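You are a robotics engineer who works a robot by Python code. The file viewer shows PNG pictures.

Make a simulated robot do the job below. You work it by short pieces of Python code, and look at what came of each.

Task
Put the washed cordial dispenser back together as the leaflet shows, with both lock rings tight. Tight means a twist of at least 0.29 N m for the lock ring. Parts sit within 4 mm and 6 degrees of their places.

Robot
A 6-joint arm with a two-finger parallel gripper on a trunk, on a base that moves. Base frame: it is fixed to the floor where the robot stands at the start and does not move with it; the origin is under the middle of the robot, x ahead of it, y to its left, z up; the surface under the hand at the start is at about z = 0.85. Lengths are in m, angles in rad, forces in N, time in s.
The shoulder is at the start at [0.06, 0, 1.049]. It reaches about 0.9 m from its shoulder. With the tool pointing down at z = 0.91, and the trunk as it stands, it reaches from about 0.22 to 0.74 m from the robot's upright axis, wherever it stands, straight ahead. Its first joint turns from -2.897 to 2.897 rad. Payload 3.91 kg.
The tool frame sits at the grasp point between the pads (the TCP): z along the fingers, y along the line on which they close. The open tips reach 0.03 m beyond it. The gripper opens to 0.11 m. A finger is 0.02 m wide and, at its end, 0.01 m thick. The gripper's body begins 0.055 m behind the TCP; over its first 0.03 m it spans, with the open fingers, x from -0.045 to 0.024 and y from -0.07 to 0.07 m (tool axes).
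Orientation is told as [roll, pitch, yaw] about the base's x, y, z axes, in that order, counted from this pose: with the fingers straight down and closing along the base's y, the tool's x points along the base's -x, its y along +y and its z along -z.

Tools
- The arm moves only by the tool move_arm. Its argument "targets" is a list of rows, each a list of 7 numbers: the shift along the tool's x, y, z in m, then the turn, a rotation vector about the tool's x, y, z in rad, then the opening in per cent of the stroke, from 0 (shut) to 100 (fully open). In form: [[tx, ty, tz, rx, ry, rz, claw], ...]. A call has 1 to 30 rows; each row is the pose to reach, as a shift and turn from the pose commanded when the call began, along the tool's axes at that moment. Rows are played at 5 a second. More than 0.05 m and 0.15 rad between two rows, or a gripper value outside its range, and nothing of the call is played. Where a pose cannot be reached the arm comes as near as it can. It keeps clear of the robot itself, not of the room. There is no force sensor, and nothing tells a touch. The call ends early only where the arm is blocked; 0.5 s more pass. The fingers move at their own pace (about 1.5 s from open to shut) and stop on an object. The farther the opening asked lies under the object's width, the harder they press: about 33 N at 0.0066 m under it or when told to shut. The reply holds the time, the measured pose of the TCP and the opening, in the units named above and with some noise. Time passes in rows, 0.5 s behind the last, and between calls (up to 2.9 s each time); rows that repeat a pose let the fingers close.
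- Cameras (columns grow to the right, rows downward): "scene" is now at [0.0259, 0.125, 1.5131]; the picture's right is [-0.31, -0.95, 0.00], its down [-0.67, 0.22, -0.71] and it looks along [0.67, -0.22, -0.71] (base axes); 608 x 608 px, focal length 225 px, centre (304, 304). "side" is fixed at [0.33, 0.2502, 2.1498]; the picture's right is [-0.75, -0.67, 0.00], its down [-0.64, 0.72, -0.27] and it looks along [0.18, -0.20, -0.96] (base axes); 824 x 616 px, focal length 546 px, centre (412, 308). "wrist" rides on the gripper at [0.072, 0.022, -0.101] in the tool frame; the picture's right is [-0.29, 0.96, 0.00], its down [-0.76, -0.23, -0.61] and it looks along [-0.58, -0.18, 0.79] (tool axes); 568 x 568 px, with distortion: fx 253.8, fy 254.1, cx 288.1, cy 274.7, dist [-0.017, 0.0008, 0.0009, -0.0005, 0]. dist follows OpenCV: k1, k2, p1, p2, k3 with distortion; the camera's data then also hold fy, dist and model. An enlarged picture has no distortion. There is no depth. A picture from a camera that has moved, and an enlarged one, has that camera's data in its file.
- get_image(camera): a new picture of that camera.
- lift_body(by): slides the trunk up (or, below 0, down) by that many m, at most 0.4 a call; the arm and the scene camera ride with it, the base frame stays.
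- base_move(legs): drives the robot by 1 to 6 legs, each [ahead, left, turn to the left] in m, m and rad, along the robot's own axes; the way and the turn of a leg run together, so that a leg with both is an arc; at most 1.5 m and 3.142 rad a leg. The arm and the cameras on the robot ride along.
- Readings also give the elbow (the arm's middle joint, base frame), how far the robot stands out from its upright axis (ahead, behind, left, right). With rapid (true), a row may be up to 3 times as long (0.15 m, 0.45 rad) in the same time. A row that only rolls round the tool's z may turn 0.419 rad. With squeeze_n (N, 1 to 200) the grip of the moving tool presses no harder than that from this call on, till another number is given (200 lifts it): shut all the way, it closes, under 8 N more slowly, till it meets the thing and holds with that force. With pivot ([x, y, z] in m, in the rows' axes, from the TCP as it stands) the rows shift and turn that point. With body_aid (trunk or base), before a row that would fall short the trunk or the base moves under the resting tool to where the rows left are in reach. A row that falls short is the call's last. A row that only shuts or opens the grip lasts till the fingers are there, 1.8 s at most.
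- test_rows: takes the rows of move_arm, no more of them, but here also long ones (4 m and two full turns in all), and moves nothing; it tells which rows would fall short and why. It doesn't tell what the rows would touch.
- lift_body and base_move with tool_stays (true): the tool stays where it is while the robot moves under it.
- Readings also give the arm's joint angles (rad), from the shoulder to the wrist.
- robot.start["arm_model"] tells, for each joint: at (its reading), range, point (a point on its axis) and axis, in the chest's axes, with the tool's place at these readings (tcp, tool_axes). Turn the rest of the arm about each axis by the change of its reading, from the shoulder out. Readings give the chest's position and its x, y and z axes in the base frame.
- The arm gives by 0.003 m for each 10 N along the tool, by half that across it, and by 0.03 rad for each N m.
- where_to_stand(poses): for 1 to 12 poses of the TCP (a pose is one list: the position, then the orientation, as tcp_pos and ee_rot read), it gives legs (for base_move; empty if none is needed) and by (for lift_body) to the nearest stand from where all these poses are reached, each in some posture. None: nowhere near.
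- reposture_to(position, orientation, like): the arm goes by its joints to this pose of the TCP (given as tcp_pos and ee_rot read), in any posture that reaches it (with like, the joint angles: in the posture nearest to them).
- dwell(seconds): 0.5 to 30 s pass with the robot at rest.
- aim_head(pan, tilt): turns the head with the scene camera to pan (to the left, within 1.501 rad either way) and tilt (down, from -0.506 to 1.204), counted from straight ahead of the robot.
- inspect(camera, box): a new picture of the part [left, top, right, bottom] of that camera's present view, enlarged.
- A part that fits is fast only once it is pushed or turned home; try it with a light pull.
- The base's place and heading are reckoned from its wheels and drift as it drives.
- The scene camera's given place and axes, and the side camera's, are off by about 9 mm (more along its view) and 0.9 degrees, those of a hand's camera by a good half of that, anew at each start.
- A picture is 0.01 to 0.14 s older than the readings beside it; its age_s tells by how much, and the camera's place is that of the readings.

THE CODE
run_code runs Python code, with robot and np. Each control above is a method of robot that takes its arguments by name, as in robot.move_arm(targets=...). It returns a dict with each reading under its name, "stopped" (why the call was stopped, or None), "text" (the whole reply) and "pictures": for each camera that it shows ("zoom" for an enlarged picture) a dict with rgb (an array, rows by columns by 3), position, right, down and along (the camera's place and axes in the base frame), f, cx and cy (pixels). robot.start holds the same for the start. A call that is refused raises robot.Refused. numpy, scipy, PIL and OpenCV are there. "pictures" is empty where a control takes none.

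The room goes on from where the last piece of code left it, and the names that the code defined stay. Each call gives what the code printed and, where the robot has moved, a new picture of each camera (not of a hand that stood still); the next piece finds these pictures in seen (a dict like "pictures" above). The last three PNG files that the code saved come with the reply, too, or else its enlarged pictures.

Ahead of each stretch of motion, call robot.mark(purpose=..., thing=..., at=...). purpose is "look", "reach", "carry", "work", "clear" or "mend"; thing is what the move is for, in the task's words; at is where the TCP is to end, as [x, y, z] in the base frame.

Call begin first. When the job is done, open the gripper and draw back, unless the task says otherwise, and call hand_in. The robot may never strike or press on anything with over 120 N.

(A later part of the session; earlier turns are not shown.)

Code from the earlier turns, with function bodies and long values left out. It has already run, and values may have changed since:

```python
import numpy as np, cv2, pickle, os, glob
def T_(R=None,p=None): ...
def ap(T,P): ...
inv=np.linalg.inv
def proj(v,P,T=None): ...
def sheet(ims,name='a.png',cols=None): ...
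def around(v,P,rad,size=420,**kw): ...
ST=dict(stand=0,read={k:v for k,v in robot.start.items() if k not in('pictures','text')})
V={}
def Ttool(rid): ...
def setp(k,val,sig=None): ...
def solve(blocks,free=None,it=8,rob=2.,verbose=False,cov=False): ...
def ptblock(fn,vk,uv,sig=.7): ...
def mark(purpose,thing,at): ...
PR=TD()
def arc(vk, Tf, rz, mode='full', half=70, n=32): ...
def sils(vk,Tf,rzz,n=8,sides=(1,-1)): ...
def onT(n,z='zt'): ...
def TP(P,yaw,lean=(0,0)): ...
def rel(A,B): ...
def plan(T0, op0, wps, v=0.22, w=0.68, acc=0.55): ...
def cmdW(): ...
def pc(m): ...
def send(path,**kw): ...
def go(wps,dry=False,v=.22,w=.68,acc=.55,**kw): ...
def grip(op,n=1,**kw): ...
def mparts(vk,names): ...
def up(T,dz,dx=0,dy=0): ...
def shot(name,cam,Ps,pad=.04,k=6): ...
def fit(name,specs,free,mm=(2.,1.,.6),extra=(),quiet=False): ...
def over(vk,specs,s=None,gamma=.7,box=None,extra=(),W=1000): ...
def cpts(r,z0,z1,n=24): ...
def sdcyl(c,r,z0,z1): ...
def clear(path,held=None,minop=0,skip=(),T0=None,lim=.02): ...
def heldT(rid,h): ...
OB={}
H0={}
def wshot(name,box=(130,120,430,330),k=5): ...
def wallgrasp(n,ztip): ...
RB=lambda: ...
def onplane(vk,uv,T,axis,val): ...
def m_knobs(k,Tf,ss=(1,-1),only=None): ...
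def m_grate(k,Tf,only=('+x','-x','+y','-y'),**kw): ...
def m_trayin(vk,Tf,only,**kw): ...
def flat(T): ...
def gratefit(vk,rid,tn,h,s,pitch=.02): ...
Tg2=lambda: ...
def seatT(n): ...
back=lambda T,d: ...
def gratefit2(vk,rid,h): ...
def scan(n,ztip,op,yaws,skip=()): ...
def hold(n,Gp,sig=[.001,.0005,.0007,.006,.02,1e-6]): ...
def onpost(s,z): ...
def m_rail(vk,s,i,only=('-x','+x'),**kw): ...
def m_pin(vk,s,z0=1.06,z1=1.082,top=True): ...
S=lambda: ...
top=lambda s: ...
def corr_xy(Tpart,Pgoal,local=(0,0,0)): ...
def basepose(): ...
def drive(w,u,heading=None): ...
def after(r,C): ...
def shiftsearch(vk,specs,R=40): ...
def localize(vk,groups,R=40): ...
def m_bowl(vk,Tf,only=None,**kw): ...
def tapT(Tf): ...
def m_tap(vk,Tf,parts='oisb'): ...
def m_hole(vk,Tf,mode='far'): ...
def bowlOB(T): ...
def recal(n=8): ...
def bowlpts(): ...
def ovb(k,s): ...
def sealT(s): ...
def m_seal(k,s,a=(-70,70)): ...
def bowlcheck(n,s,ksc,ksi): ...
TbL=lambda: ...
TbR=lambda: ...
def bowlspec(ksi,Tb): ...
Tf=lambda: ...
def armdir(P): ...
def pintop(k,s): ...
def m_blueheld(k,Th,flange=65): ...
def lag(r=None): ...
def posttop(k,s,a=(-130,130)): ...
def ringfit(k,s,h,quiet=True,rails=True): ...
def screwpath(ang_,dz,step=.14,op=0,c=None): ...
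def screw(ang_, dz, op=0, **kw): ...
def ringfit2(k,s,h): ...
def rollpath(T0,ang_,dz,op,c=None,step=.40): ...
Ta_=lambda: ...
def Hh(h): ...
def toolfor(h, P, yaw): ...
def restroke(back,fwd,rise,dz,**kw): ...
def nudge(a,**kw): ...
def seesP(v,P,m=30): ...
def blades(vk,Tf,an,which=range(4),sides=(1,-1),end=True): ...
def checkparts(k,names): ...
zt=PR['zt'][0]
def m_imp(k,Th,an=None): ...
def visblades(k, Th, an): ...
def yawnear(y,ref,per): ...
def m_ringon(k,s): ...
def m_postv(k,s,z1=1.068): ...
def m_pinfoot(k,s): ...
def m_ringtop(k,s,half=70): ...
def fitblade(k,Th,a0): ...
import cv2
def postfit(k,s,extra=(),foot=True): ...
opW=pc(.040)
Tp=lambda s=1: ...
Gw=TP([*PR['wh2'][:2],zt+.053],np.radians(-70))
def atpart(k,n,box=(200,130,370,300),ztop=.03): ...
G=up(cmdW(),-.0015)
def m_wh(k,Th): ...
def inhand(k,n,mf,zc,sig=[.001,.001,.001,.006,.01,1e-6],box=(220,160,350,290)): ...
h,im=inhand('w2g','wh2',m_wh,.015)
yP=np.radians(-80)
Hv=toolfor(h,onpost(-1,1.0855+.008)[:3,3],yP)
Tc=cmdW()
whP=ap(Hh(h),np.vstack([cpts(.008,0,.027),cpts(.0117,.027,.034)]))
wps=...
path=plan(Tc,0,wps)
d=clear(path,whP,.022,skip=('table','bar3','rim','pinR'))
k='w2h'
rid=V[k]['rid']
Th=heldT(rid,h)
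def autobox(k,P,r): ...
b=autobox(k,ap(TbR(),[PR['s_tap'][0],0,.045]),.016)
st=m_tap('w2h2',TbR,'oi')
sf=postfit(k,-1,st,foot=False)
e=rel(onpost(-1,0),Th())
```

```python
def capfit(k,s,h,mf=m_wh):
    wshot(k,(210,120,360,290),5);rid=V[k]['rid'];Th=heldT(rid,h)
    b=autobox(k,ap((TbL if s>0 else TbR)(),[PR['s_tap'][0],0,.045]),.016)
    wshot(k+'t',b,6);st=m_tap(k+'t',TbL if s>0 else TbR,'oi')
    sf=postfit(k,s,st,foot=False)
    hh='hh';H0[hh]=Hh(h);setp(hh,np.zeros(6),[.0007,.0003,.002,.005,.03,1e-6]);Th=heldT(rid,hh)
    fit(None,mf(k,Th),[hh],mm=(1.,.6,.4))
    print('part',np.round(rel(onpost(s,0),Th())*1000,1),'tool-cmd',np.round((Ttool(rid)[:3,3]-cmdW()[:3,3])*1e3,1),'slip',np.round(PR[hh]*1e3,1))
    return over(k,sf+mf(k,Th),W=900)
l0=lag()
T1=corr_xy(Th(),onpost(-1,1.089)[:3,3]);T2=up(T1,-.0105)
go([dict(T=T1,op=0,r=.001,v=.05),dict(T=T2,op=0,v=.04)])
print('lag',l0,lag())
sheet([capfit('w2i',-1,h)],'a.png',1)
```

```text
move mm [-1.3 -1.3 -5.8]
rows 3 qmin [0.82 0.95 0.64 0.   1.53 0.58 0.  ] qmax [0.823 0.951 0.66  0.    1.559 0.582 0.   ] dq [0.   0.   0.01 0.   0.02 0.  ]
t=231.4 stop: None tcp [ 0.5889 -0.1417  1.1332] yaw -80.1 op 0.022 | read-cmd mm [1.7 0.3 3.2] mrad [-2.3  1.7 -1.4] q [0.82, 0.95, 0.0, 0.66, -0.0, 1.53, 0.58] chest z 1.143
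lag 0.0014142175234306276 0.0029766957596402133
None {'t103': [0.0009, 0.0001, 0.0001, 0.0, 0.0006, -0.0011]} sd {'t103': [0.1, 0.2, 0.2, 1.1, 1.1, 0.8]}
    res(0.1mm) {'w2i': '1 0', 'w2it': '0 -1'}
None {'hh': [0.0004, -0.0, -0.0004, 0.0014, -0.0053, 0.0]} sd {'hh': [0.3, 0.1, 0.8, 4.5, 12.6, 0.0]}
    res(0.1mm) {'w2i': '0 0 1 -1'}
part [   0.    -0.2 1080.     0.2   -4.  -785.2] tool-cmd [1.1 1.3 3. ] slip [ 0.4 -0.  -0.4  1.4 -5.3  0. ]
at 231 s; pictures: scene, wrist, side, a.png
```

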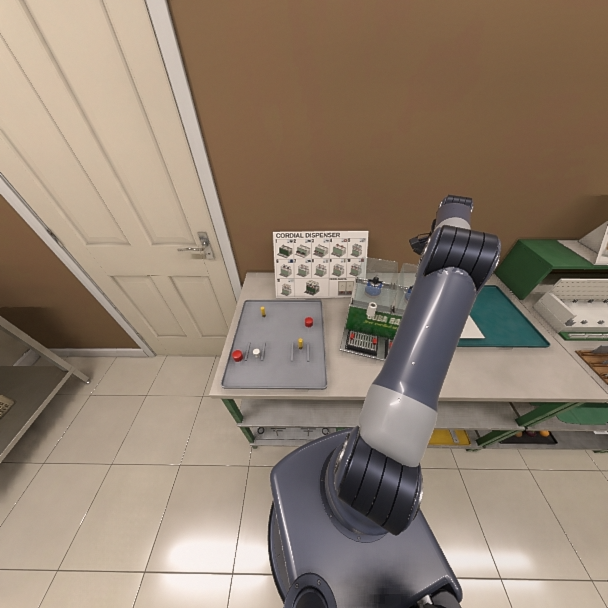

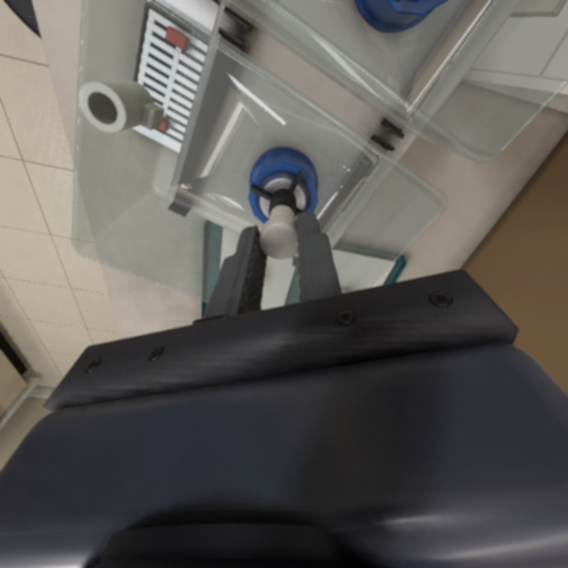

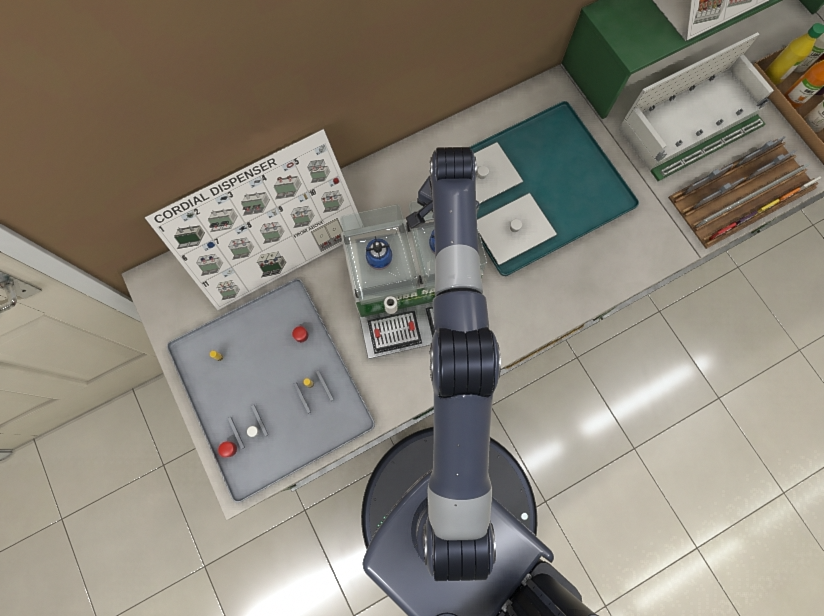

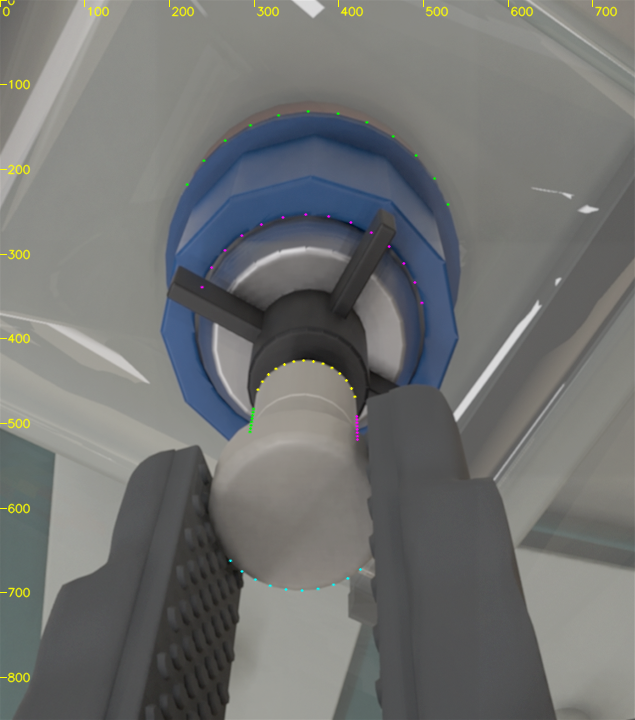

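```python
mark('work','white cap (right bowl)',up(cmdW(),-.004)[:3,3])
go([dict(T=up(cmdW(),-.0095),op=0,v=.03)])
print('lag',lag())
sheet([capfit('w2j',-1,h)],'a.png',1)
```

```text
rows 2 qmin [ 0.82  0.95  0.67 -0.    1.51  0.58  0.  ] qmax [ 0.822  0.956  0.678 -0.     1.518  0.582  0.   ] dq [0.   0.   0.01 0.   0.01 0.  ]
t=232.2 stop: None tcp [ 0.5882 -0.1421  1.1266] yaw -80.0 op 0.022 | read-cmd mm [ 0.9 -0.1  6.1] mrad [-2.  -0.3  0.6] q [0.82, 0.95, 0.0, 0.67, 0.0, 1.52, 0.58] chest z 1.143
lag 0.005971719734506609
None {'t104': [0.0011, 0.0004, 0.0006, -0.0002, 0.0005, -0.0009]} sd {'t104': [0.1, 0.2, 0.2, 1.2, 1.1, 0.8]}
    res(0.1mm) {'w2j': '0 0', 'w2jt': '0 -1'}
None {'hh': [0.0004, -0.0, -0.0, 0.0005, -0.012, -0.0]} sd {'hh': [0.3, 0.1, 0.8, 4.5, 12.4, 0.0]}
    res(0.1mm) {'w2j': '0 0 1 0'}
part [   0.1   -0.2 1073.5   -1.1  -10.8 -784.5] tool-cmd [1.1 1.2 5.6] slip [  0.4  -0.   -0.    0.5 -12.   -0. ]
at 232 s; pictures: scene, wrist, side, a.png
```

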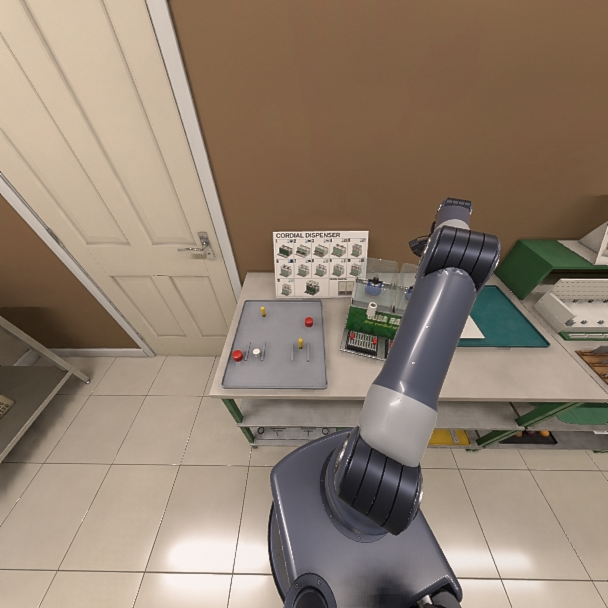

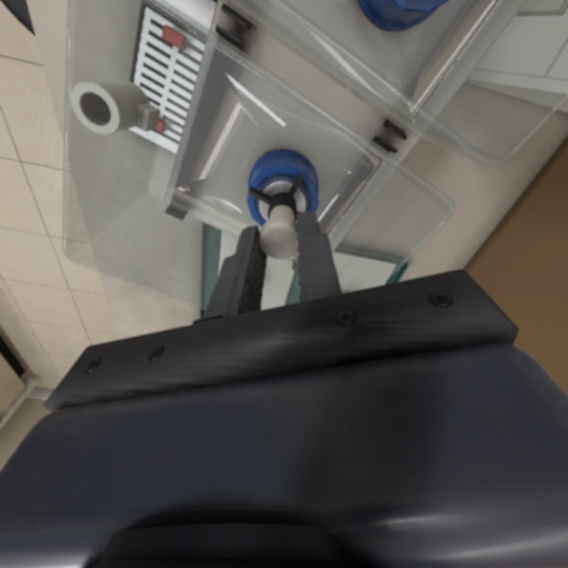

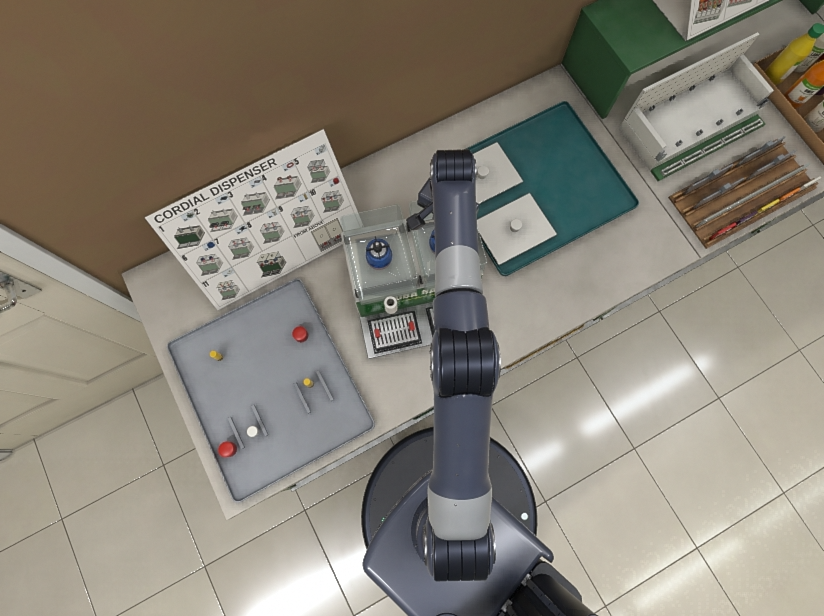

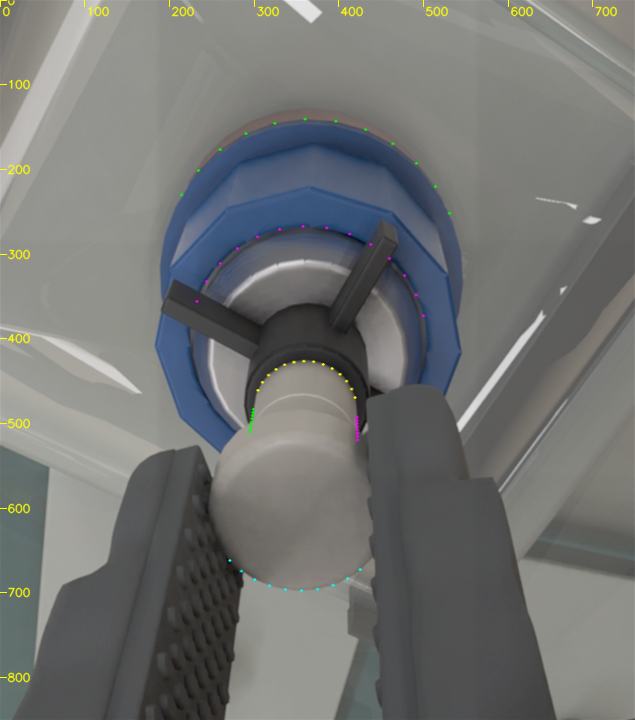

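```python
T0=cmdW()
send([(up(T0,-.0025),0)])
print('lag',lag());imA=capfit('w2k',-1,h)
send([(up(T0,.0025),0),(up(T0,.0064),0)])
print('lag',lag());imB=capfit('w2l',-1,h)
sheet([imA,imB],'a.png',2)
```

```text
t=232.6 stop: None tcp [ 0.5881 -0.142   1.1266] yaw -80.1 op 0.022 | read-cmd mm [ 0.9 -0.   8.6] mrad [-3.6 -2.6 -1.4] q [0.82, 0.95, 0.0, 0.67, 0.0, 1.51, 0.58] chest z 1.144
lag 0.0077313775706673304
None {'t105': [0.0013, -0.0005, 0.0006, 0.0001, 0.0007, -0.0013]} sd {'t105': [0.1, 0.2, 0.2, 1.2, 1.1, 0.8]}
    res(0.1mm) {'w2k': '1 0', 'w2kt': '0 -1'}
None {'hh': [0.0004, -0.0, -0.0001, 0.0007, -0.0123, -0.0]} sd {'hh': [0.3, 0.1, 0.8, 4.5, 12.4, 0.0]}
    res(0.1mm) {'w2k': '0 0 1 0'}
part [   0.1   -0.2 1073.3   -0.3  -13.7 -784.8] tool-cmd [0.9 1.3 7.9] slip [  0.4  -0.   -0.1   0.7 -12.3  -0. ]
t=233.2 stop: None tcp [ 0.5884 -0.1422  1.1266] yaw -80.0 op 0.022 | read-cmd mm [ 1.1 -0.2 -0.3] mrad [ 1.   0.2 -0.4] q [0.82, 0.95, 0.0, 0.67, -0.0, 1.52, 0.58] chest z 1.143
lag -0.00037385314359572597
None {'t106': [0.0005, -0.0005, 0.0007, -0.0001, 0.0002, -0.0007]} sd {'t106': [0.1, 0.2, 0.2, 1.2, 1.1, 0.8]}
    res(0.1mm) {'w2l': '0 0', 'w2lt': '0 -1'}
None {'hh': [0.0004, -0.0, -0.0, 0.0004, -0.0127, -0.0]} sd {'hh': [0.3, 0.1, 0.8, 4.5, 12.4, 0.0]}
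    res(0.1mm) {'w2l': '0 0 1 0'}
part [   0.2   -0.2 1073.    -3.    -8.4 -785. ] tool-cmd [ 1.3  1.  -1.3] slip [  0.4  -0.   -0.    0.4 -12.7  -0. ]
at 233 s; pictures: scene, wrist, side, a.png
```

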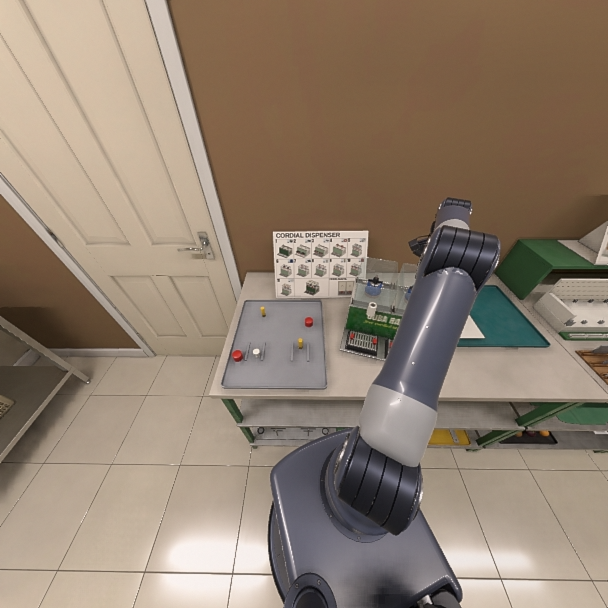

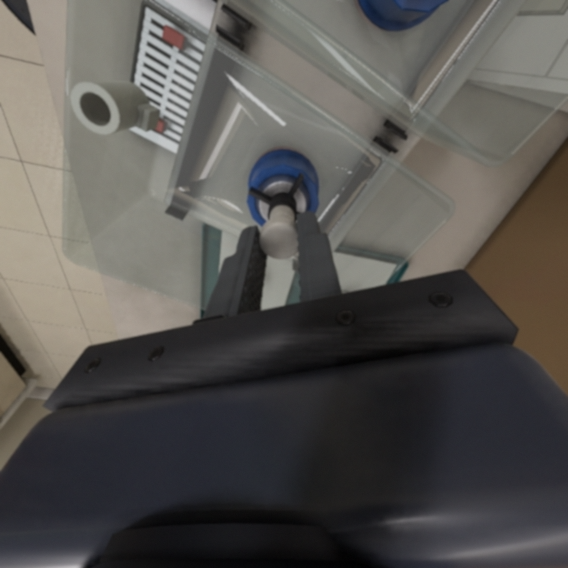

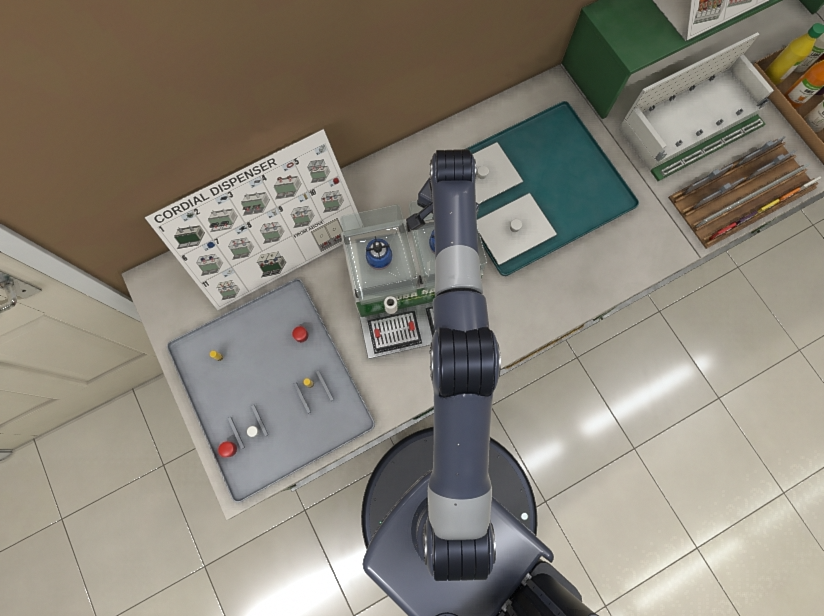

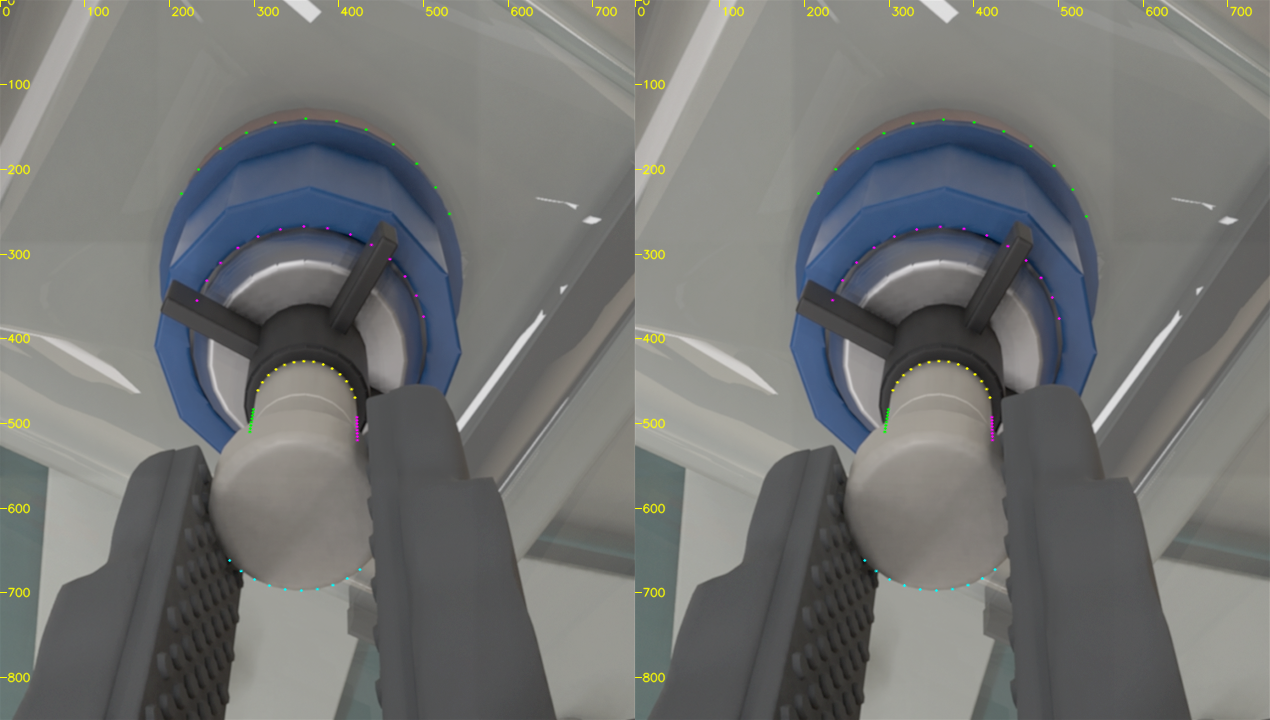

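```python
Tc=cmdW()
OB['capR']=sdcyl(onpost(-1,0)[:3,3],.0117,1.0734,1.1074)
imB=checkparts('sc_p4',['wh1','red1'])
Gw=TP([*PR['wh1'][:2],zt+.0530],np.radians(-55))
Ta=up(Tc,1.172-Tc[2,3])
wps=[dict(T=Ta,op=opW,r=.02),dict(T=TP([.61,.125,1.172],np.radians(-68)),op=opW,r=.06),dict(T=up(Gw,.09),op=opW,r=.05),dict(T=Gw,op=opW,v=.15)]
path=plan(Tc,opW,wps);d=clear(path,None,0,skip=('wh1','capR'));assert d>.009
mark('clear','white cap (right bowl)',Ta[:3,3])
grip(opW,squeeze_n=200)
mark('reach','second white cap',Gw[:3,3])
go(wps)
p,im=atpart('w1a','wh1');sheet([im],'a.png',1)
```

```text
wh1 [ 1. -1.] | red1 [ 0. -1.] | 
clear mm: {'fing-pinR': np.float64(14.3), 'fing-bar1': np.float64(15.0), 'fing-bar0': np.float64(16.3)}
t=234.0 stop: None tcp [ 0.5885 -0.1412  1.1268] yaw -80.0 op 0.0401 | read-cmd mm [ 1.3  0.8 -0.1] mrad [ 0.7  2.1 -0.4] q [0.82, 0.95, 0.0, 0.67, -0.0, 1.52, 0.58] chest z 1.143
rows 20 qmin [-0.3   0.51  0.6  -0.    0.75  0.58  0.  ] qmax [ 0.825  0.954  1.492 -0.     1.619  1.273  0.   ] dq [0.09 0.1  0.17 0.   0.07 0.06]
t=239.0 stop: None tcp [0.6334 0.454  0.9084] yaw -55.1 op 0.0401 | read-cmd mm [ 1.5 -0.9  0.9] mrad [-0.6  0.8 -1.8] q [-0.3, 0.96, 0.0, 1.43, 0.0, 0.75, 1.27] chest z 1.144
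[ 7. 10.]
None {'t108': [0.0014, -0.0004, 0.0001, -0.0001, 0.0005, -0.0]} sd {'t108': [0.2, 0.1, 0.4, 1.2, 1.2, 1.2]}
    res(0.1mm) {'w1a': '0 -2 2 0 -1'}
part in tool [-0.2 -0.4 53.5] tool-cmd [0.1 0.4 0.5]
at 239 s; pictures: scene, wrist, side, a.png
```

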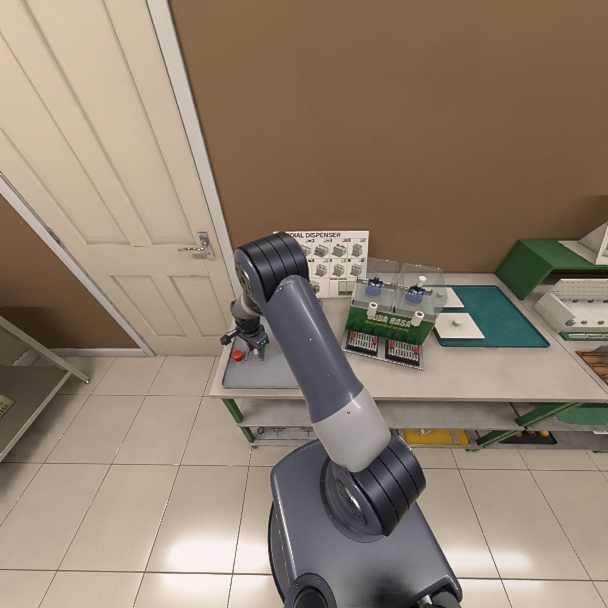

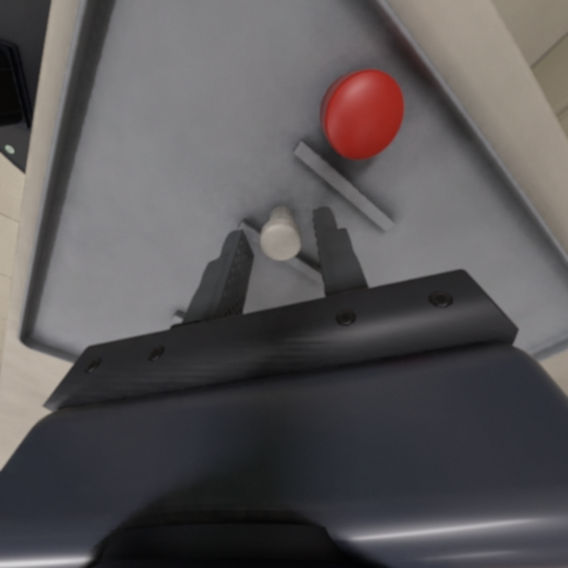

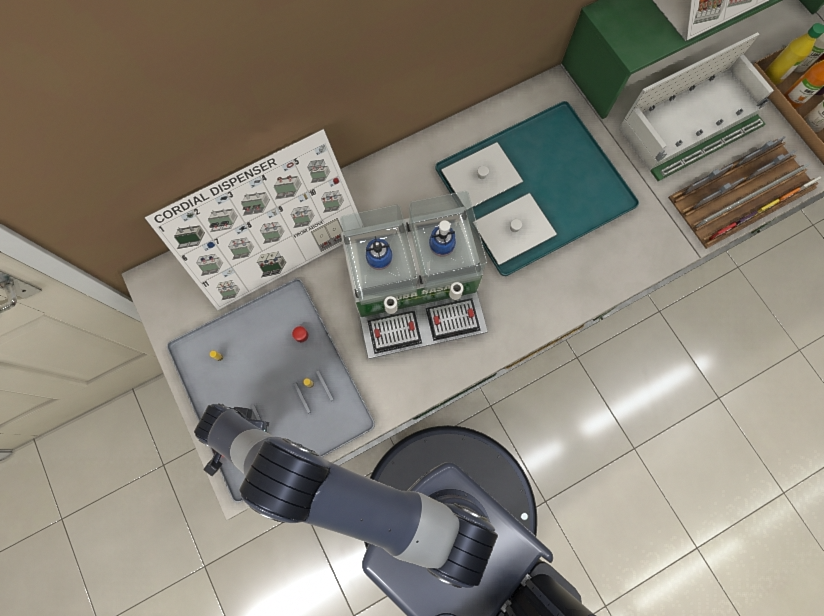

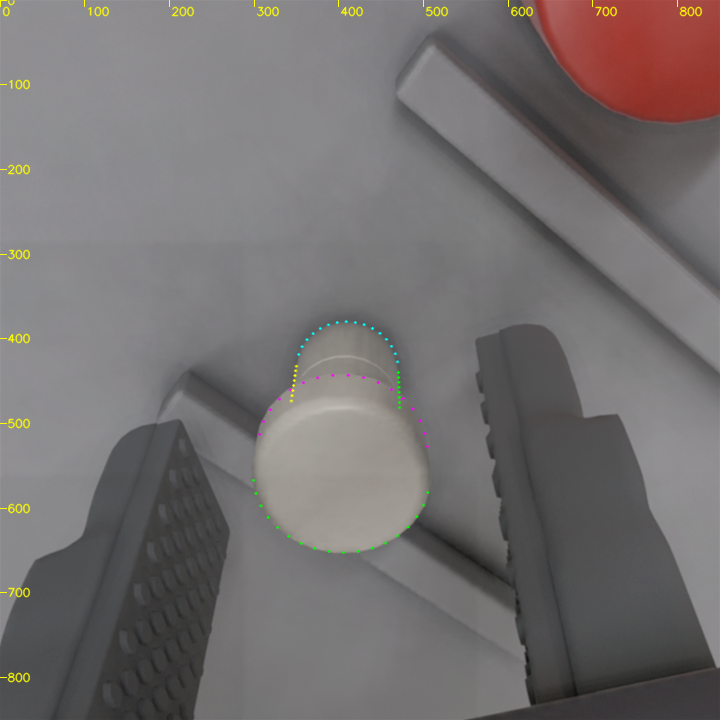

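```python
grip(0,squeeze_n=30)
h,imA=inhand('w1g','wh1',m_wh,.015)
assert .020<ST['read']['opening']<.024 and abs(Hh(h)[2,3]-.0535)<.003
yP=np.radians(-72)
Hv=toolfor(h,onpost(1,1.0855+.007)[:3,3]+[-.0006,-.0006,0],yP);Tc=cmdW()
whP=ap(Hh(h),np.vstack([cpts(.008,0,.027),cpts(.0117,.027,.034)]))
wps=[dict(T=up(Tc,.09),op=0,r=.05),dict(T=TP([.658,.135,1.19],np.radians(-68)),op=0,r=.05),dict(T=up(Hv,1.186-Hv[2,3]),op=0,r=.02),dict(T=Hv,op=0,v=.15)]
path=plan(Tc,0,wps);d=clear(path,whP,.022,skip=('table','bar0','bar1','rim','pinL'))
assert d>.012
mark('carry','white cap (left bowl)',toolfor(h,onpost(1,1.0734)[:3,3],yP)[:3,3])
go(wps)
imB=capfit('w1h',1,h)
sheet([imA,imB],'a.png',2)
```

```text
t=239.8 stop: None tcp [0.6329 0.4541 0.9087] yaw -55.1 op 0.0222 | read-cmd mm [ 1.  -0.8  1.2] mrad [-1.7  2.5 -1.8] q [-0.3, 0.96, 0.0, 1.43, 0.0, 0.75, 1.27] chest z 1.144
[ 0. 11.]
None {'h_wh1': [0.001, -0.0003, 0.0003, 0.0, 0.0, -0.0]} sd {'h_wh1': [0.3, 0.1, 0.6, 5.1, 7.7, 0.0]}
    res(0.1mm) {'w1g': '0 0 0 0'}
in hand [-0.2 -0.2 53.3]
clear mm: {'held-hubL': np.float64(19.1), 'held-bowlL': np.float64(19.8)}
rows 17 qmin [-0.3   0.58  0.65  0.    0.77  0.68  0.  ] qmax [0.584 0.933 1.44  0.001 1.62  1.27  0.   ] dq [0.08 0.08 0.13 0.   0.09 0.05]
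t=244.2 stop: None tcp [ 0.6737 -0.0208  1.1463] yaw -71.8 op 0.0222 | read-cmd mm [2.3 0.3 0.5] mrad [ 0.9 -2.9  2.9] q [0.58, 0.9, 0.0, 0.71, 0.0, 1.53, 0.68] chest z 1.143
None {'t110': [-0.0, -0.0009, 0.0005, 0.0002, 0.0001, -0.0006]} sd {'t110': [0.1, 0.2, 0.2, 1.1, 1.1, 0.8]}
    res(0.1mm) {'w1h': '0 0', 'w1ht': '0 0'}
None {'hh': [-0.0003, 0.0001, -0.0001, -0.0002, 0.0133, -0.0]} sd {'hh': [0.3, 0.1, 0.8, 4.5, 12.8, 0.0]}
    res(0.1mm) {'w1h': '0 0 0 0'}
part [  -0.     0.2 1092.6    6.4   12.4 -640.5] tool-cmd [0.6 0.4 0.2] slip [-0.3  0.1 -0.1 -0.2 13.3 -0. ]
at 244 s; pictures: scene, wrist, side, a.png
```

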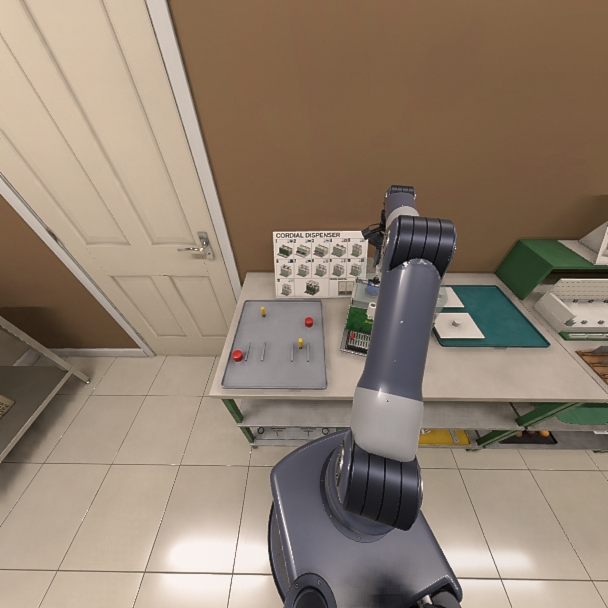

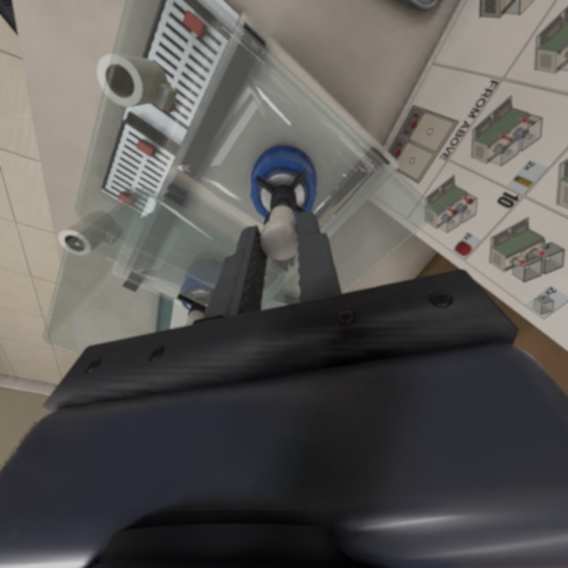

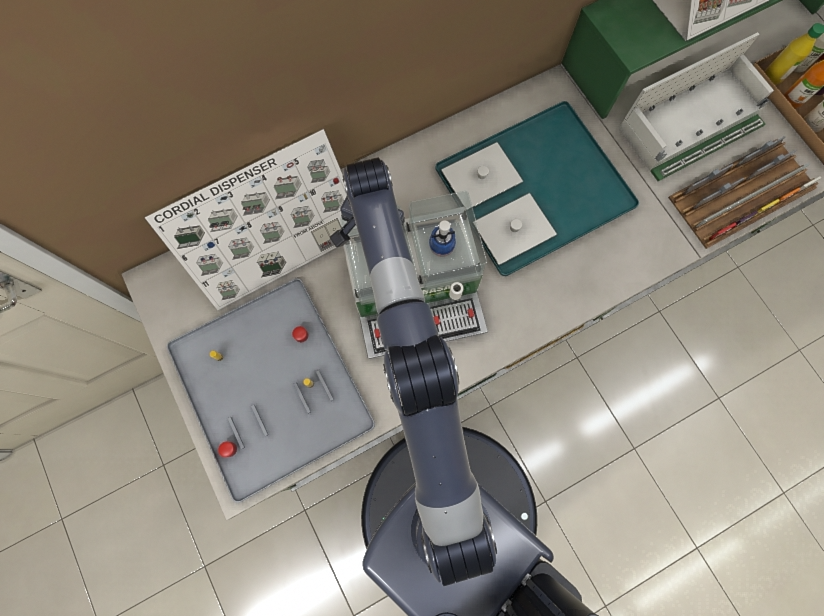

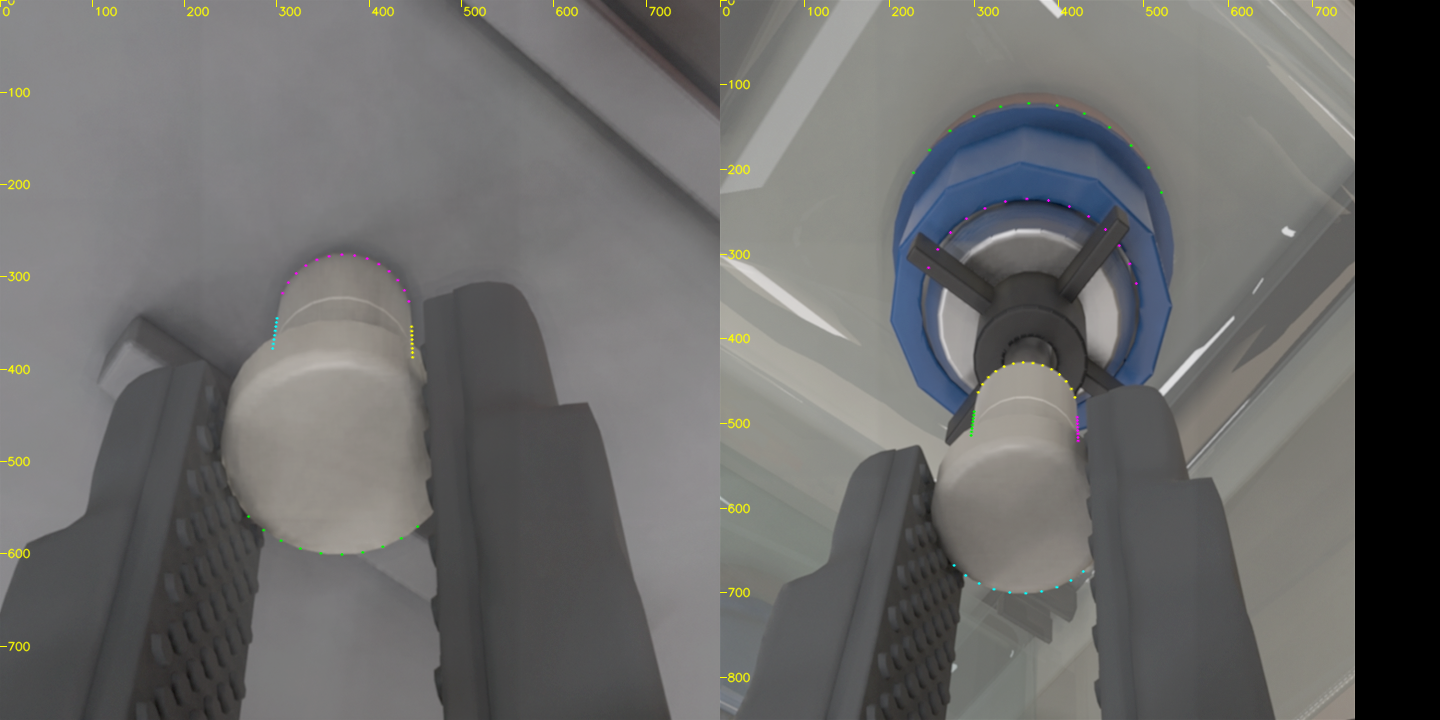

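```python
T0=up(cmdW(),-.0255)
mark('work','white cap (left bowl)',up(T0,.006)[:3,3])
go([dict(T=T0,op=0,v=.035)])
print('lag',lag());imA=capfit('w1i',1,h)
z=rel(onpost(1,0),heldT(V['w1i']['rid'],'hh')())[2];dz=(Ttool(V['w1i']['rid'])[2,3]-cmdW()[2,3])
assert abs(z-1.0733)<.0015
send([(up(T0,.004),0),(up(T0,dz+.0017),0)])
print('lag',lag());imB=capfit('w1j',1,h)
sheet([imA,imB],'a.png',2)
```

```text
rows 4 qmin [0.58 0.9  0.73 0.   1.47 0.68 0.  ] qmax [0.581 0.909 0.765 0.    1.516 0.683 0.   ] dq [0.   0.   0.01 0.   0.02 0.  ]
t=245.3 stop: None tcp [ 0.6718 -0.0209  1.1269] yaw -71.9 op 0.0222 | read-cmd mm [0.4 0.3 6.6] mrad [-2.6 -5.   1.9] q [0.58, 0.91, 0.0, 0.75, 0.0, 1.48, 0.68] chest z 1.142
lag 0.006251022856520239
None {'t111': [0.001, -0.001, -0.0007, 0.0003, 0.0007, -0.0009]} sd {'t111': [0.1, 0.2, 0.2, 1.2, 1.1, 0.8]}
    res(0.1mm) {'w1i': '0 0', 'w1it': '1 -1'}
None {'hh': [0.0003, 0.0, 0.0001, -0.0001, -0.0176, -0.0]} sd {'hh': [0.3, 0.1, 0.8, 4.6, 12.5, 0.0]}
    res(0.1mm) {'w1i': '0 0 0 0'}
part [   0.1   -0.1 1073.7   -3.   -21.2 -640.7] tool-cmd [0.2 0.8 6.5] slip [  0.3   0.    0.1  -0.1 -17.6  -0. ]
t=245.9 stop: None tcp [ 0.6721 -0.021   1.1269] yaw -71.8 op 0.0222 | read-cmd mm [ 0.7  0.1 -1.7] mrad [3.5 2.1 3.9] q [0.58, 0.91, 0.0, 0.74, 0.0, 1.49, 0.68] chest z 1.144
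lag -0.0009886598943398273
None {'t112': [0.0007, 0.0001, 0.0012, -0.0003, 0.0, -0.0001]} sd {'t112': [0.1, 0.2, 0.2, 1.2, 1.1, 0.8]}
    res(0.1mm) {'w1j': '0 0', 'w1jt': '0 -1'}
None {'hh': [0.0002, -0.0, 0.0, 0.0002, -0.0107, -0.0]} sd {'hh': [0.3, 0.1, 0.8, 4.6, 12.5, 0.0]}
    res(0.1mm) {'w1j': '0 0 0 0'}
part [   0.2   -0.1 1073.    -2.2   -8.3 -640.8] tool-cmd [ 0.7  0.4 -2.3] slip [  0.2  -0.    0.    0.2 -10.7  -0. ]
at 246 s; pictures: scene, wrist, side, a.png
```

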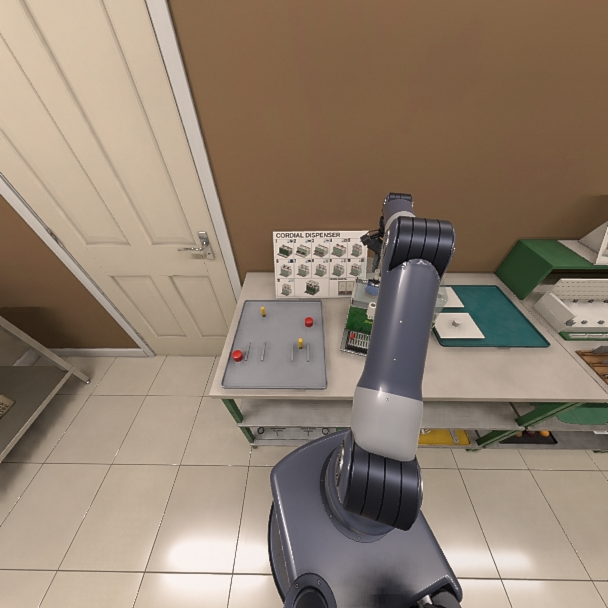

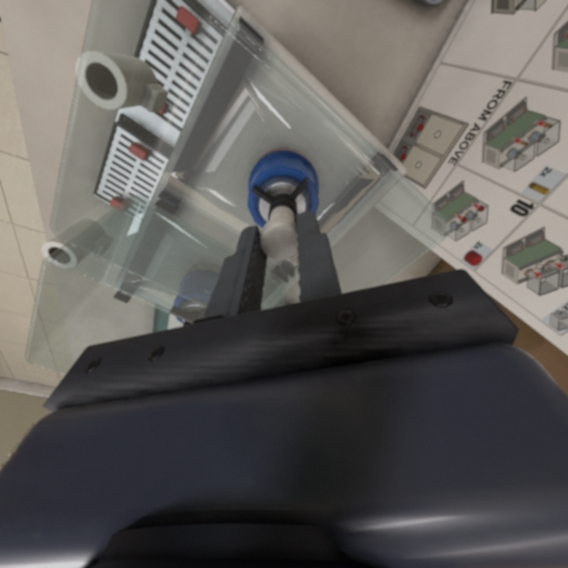

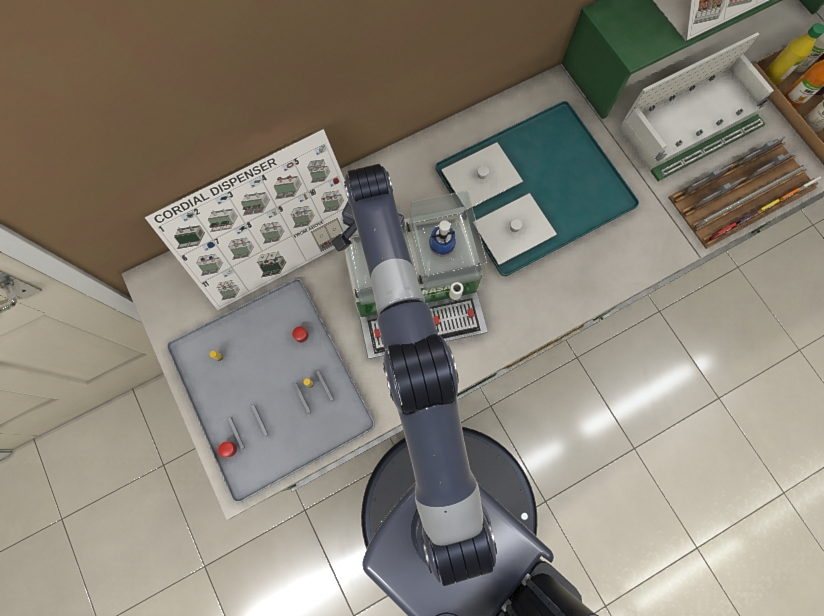

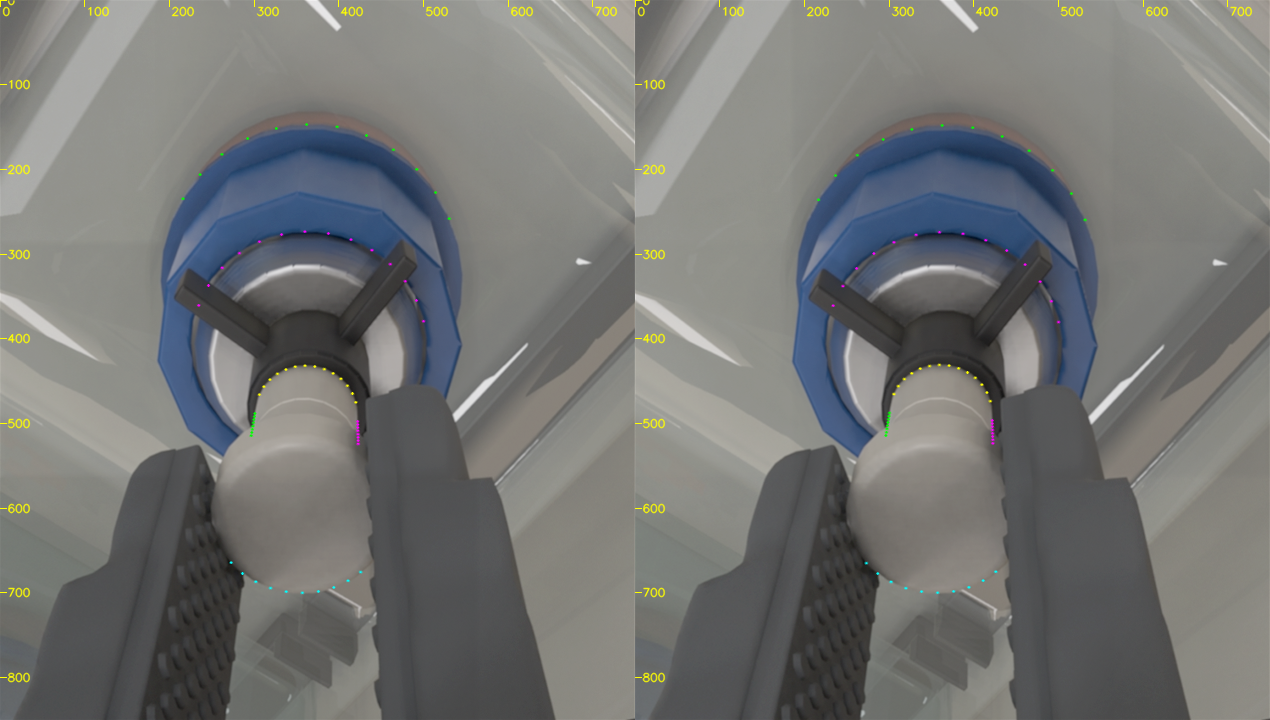

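```python
print(PR['s_tap'],PR['s_bowl'],TbL()[:3,3],TbR()[:3,3])
wshot('lf',(415,160,568,340),6)
v=V['lf'];imL=np.rot90(v['rgb'],1).copy()
shot('sd_tR','side',np.array([ap(TbR(),[PR['s_tap'][0],0,z]) for z in(0,.045)]),.015)
c=lambda T:ap(T,[PR['s_tap'][0],0,.03])
sheet([imL,around(V['sd_tR'],c(TbR()),.03,size=600),around(V['sd_b2'],c(TbL()),.03,size=600)],'a.png',3)
```

```text
[-0.1247  0.0134  0.0084  0.0029  0.0455] [-0.1039  0.0628  0.0642  0.1044] [ 0.6722 -0.0211  1.0101] [ 0.5887 -0.1403  1.0103]
at 246 s; pictures: none, as the robot has not moved
```

```python
import time;time.sleep(1.2)
sheet([imL,around(V['sd_tR'],c(TbR()),.03,size=450),around(V['sd_b2'],c(TbL()),.03,size=450)],'f1.png',3)
```

```text
at 246 s; pictures: none, as the robot has not moved
```

View /workdir/runs/start0/f1.png

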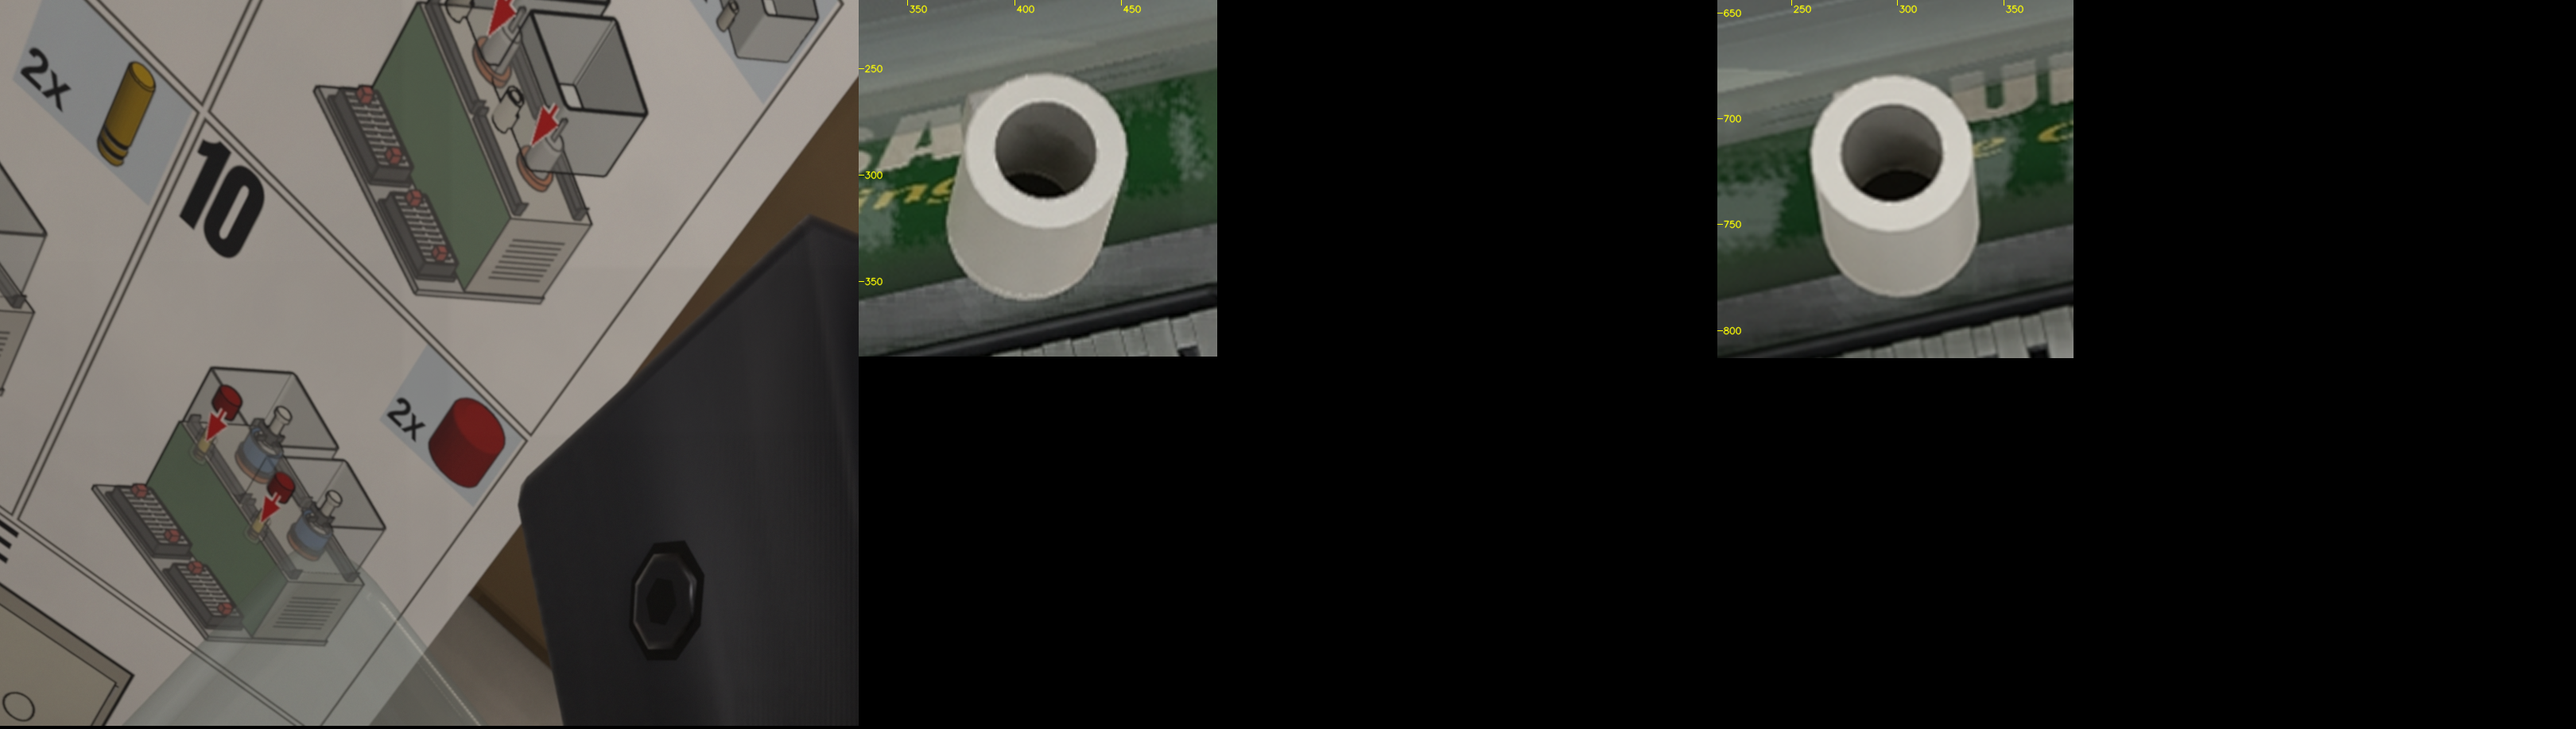

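```python
setp('zf',[.007],.01)
ims=[]
sp=[]
for k_,Tb in[('sd_tR',TbR),('sd_b2',TbL),('sd_b2',TbR)]:
    Tt_=lambda Tb=Tb:Tb()@T_(p=[PR['s_tap'][0],0,0])
    sp.append(arc(k_,Tt_,lambda:(PR['s_tap'][2],PR['zf'][0]),'far',35))
fit(None,sp,['zf'],mm=(1.5,.8))
for s_,Tb in zip(sp,(TbR,TbL,TbR)): ims.append(around(V[s_[0]],c(Tb()),.025,size=450,curves=[s_[1]()],gamma=.6))
z=imL[470:720,190:420];ims.append(cv2.resize(z,(450,489),interpolation=cv2.INTER_CUBIC)*np.uint8(1))
sheet(ims,'a.png',4)
```

```text
None {'zf': [0.0061]} sd {'zf': [0.3]}
    res(0.1mm) {'sd_tR': '0', 'sd_b2': '0 0'}
at 246 s; pictures: a.png
```

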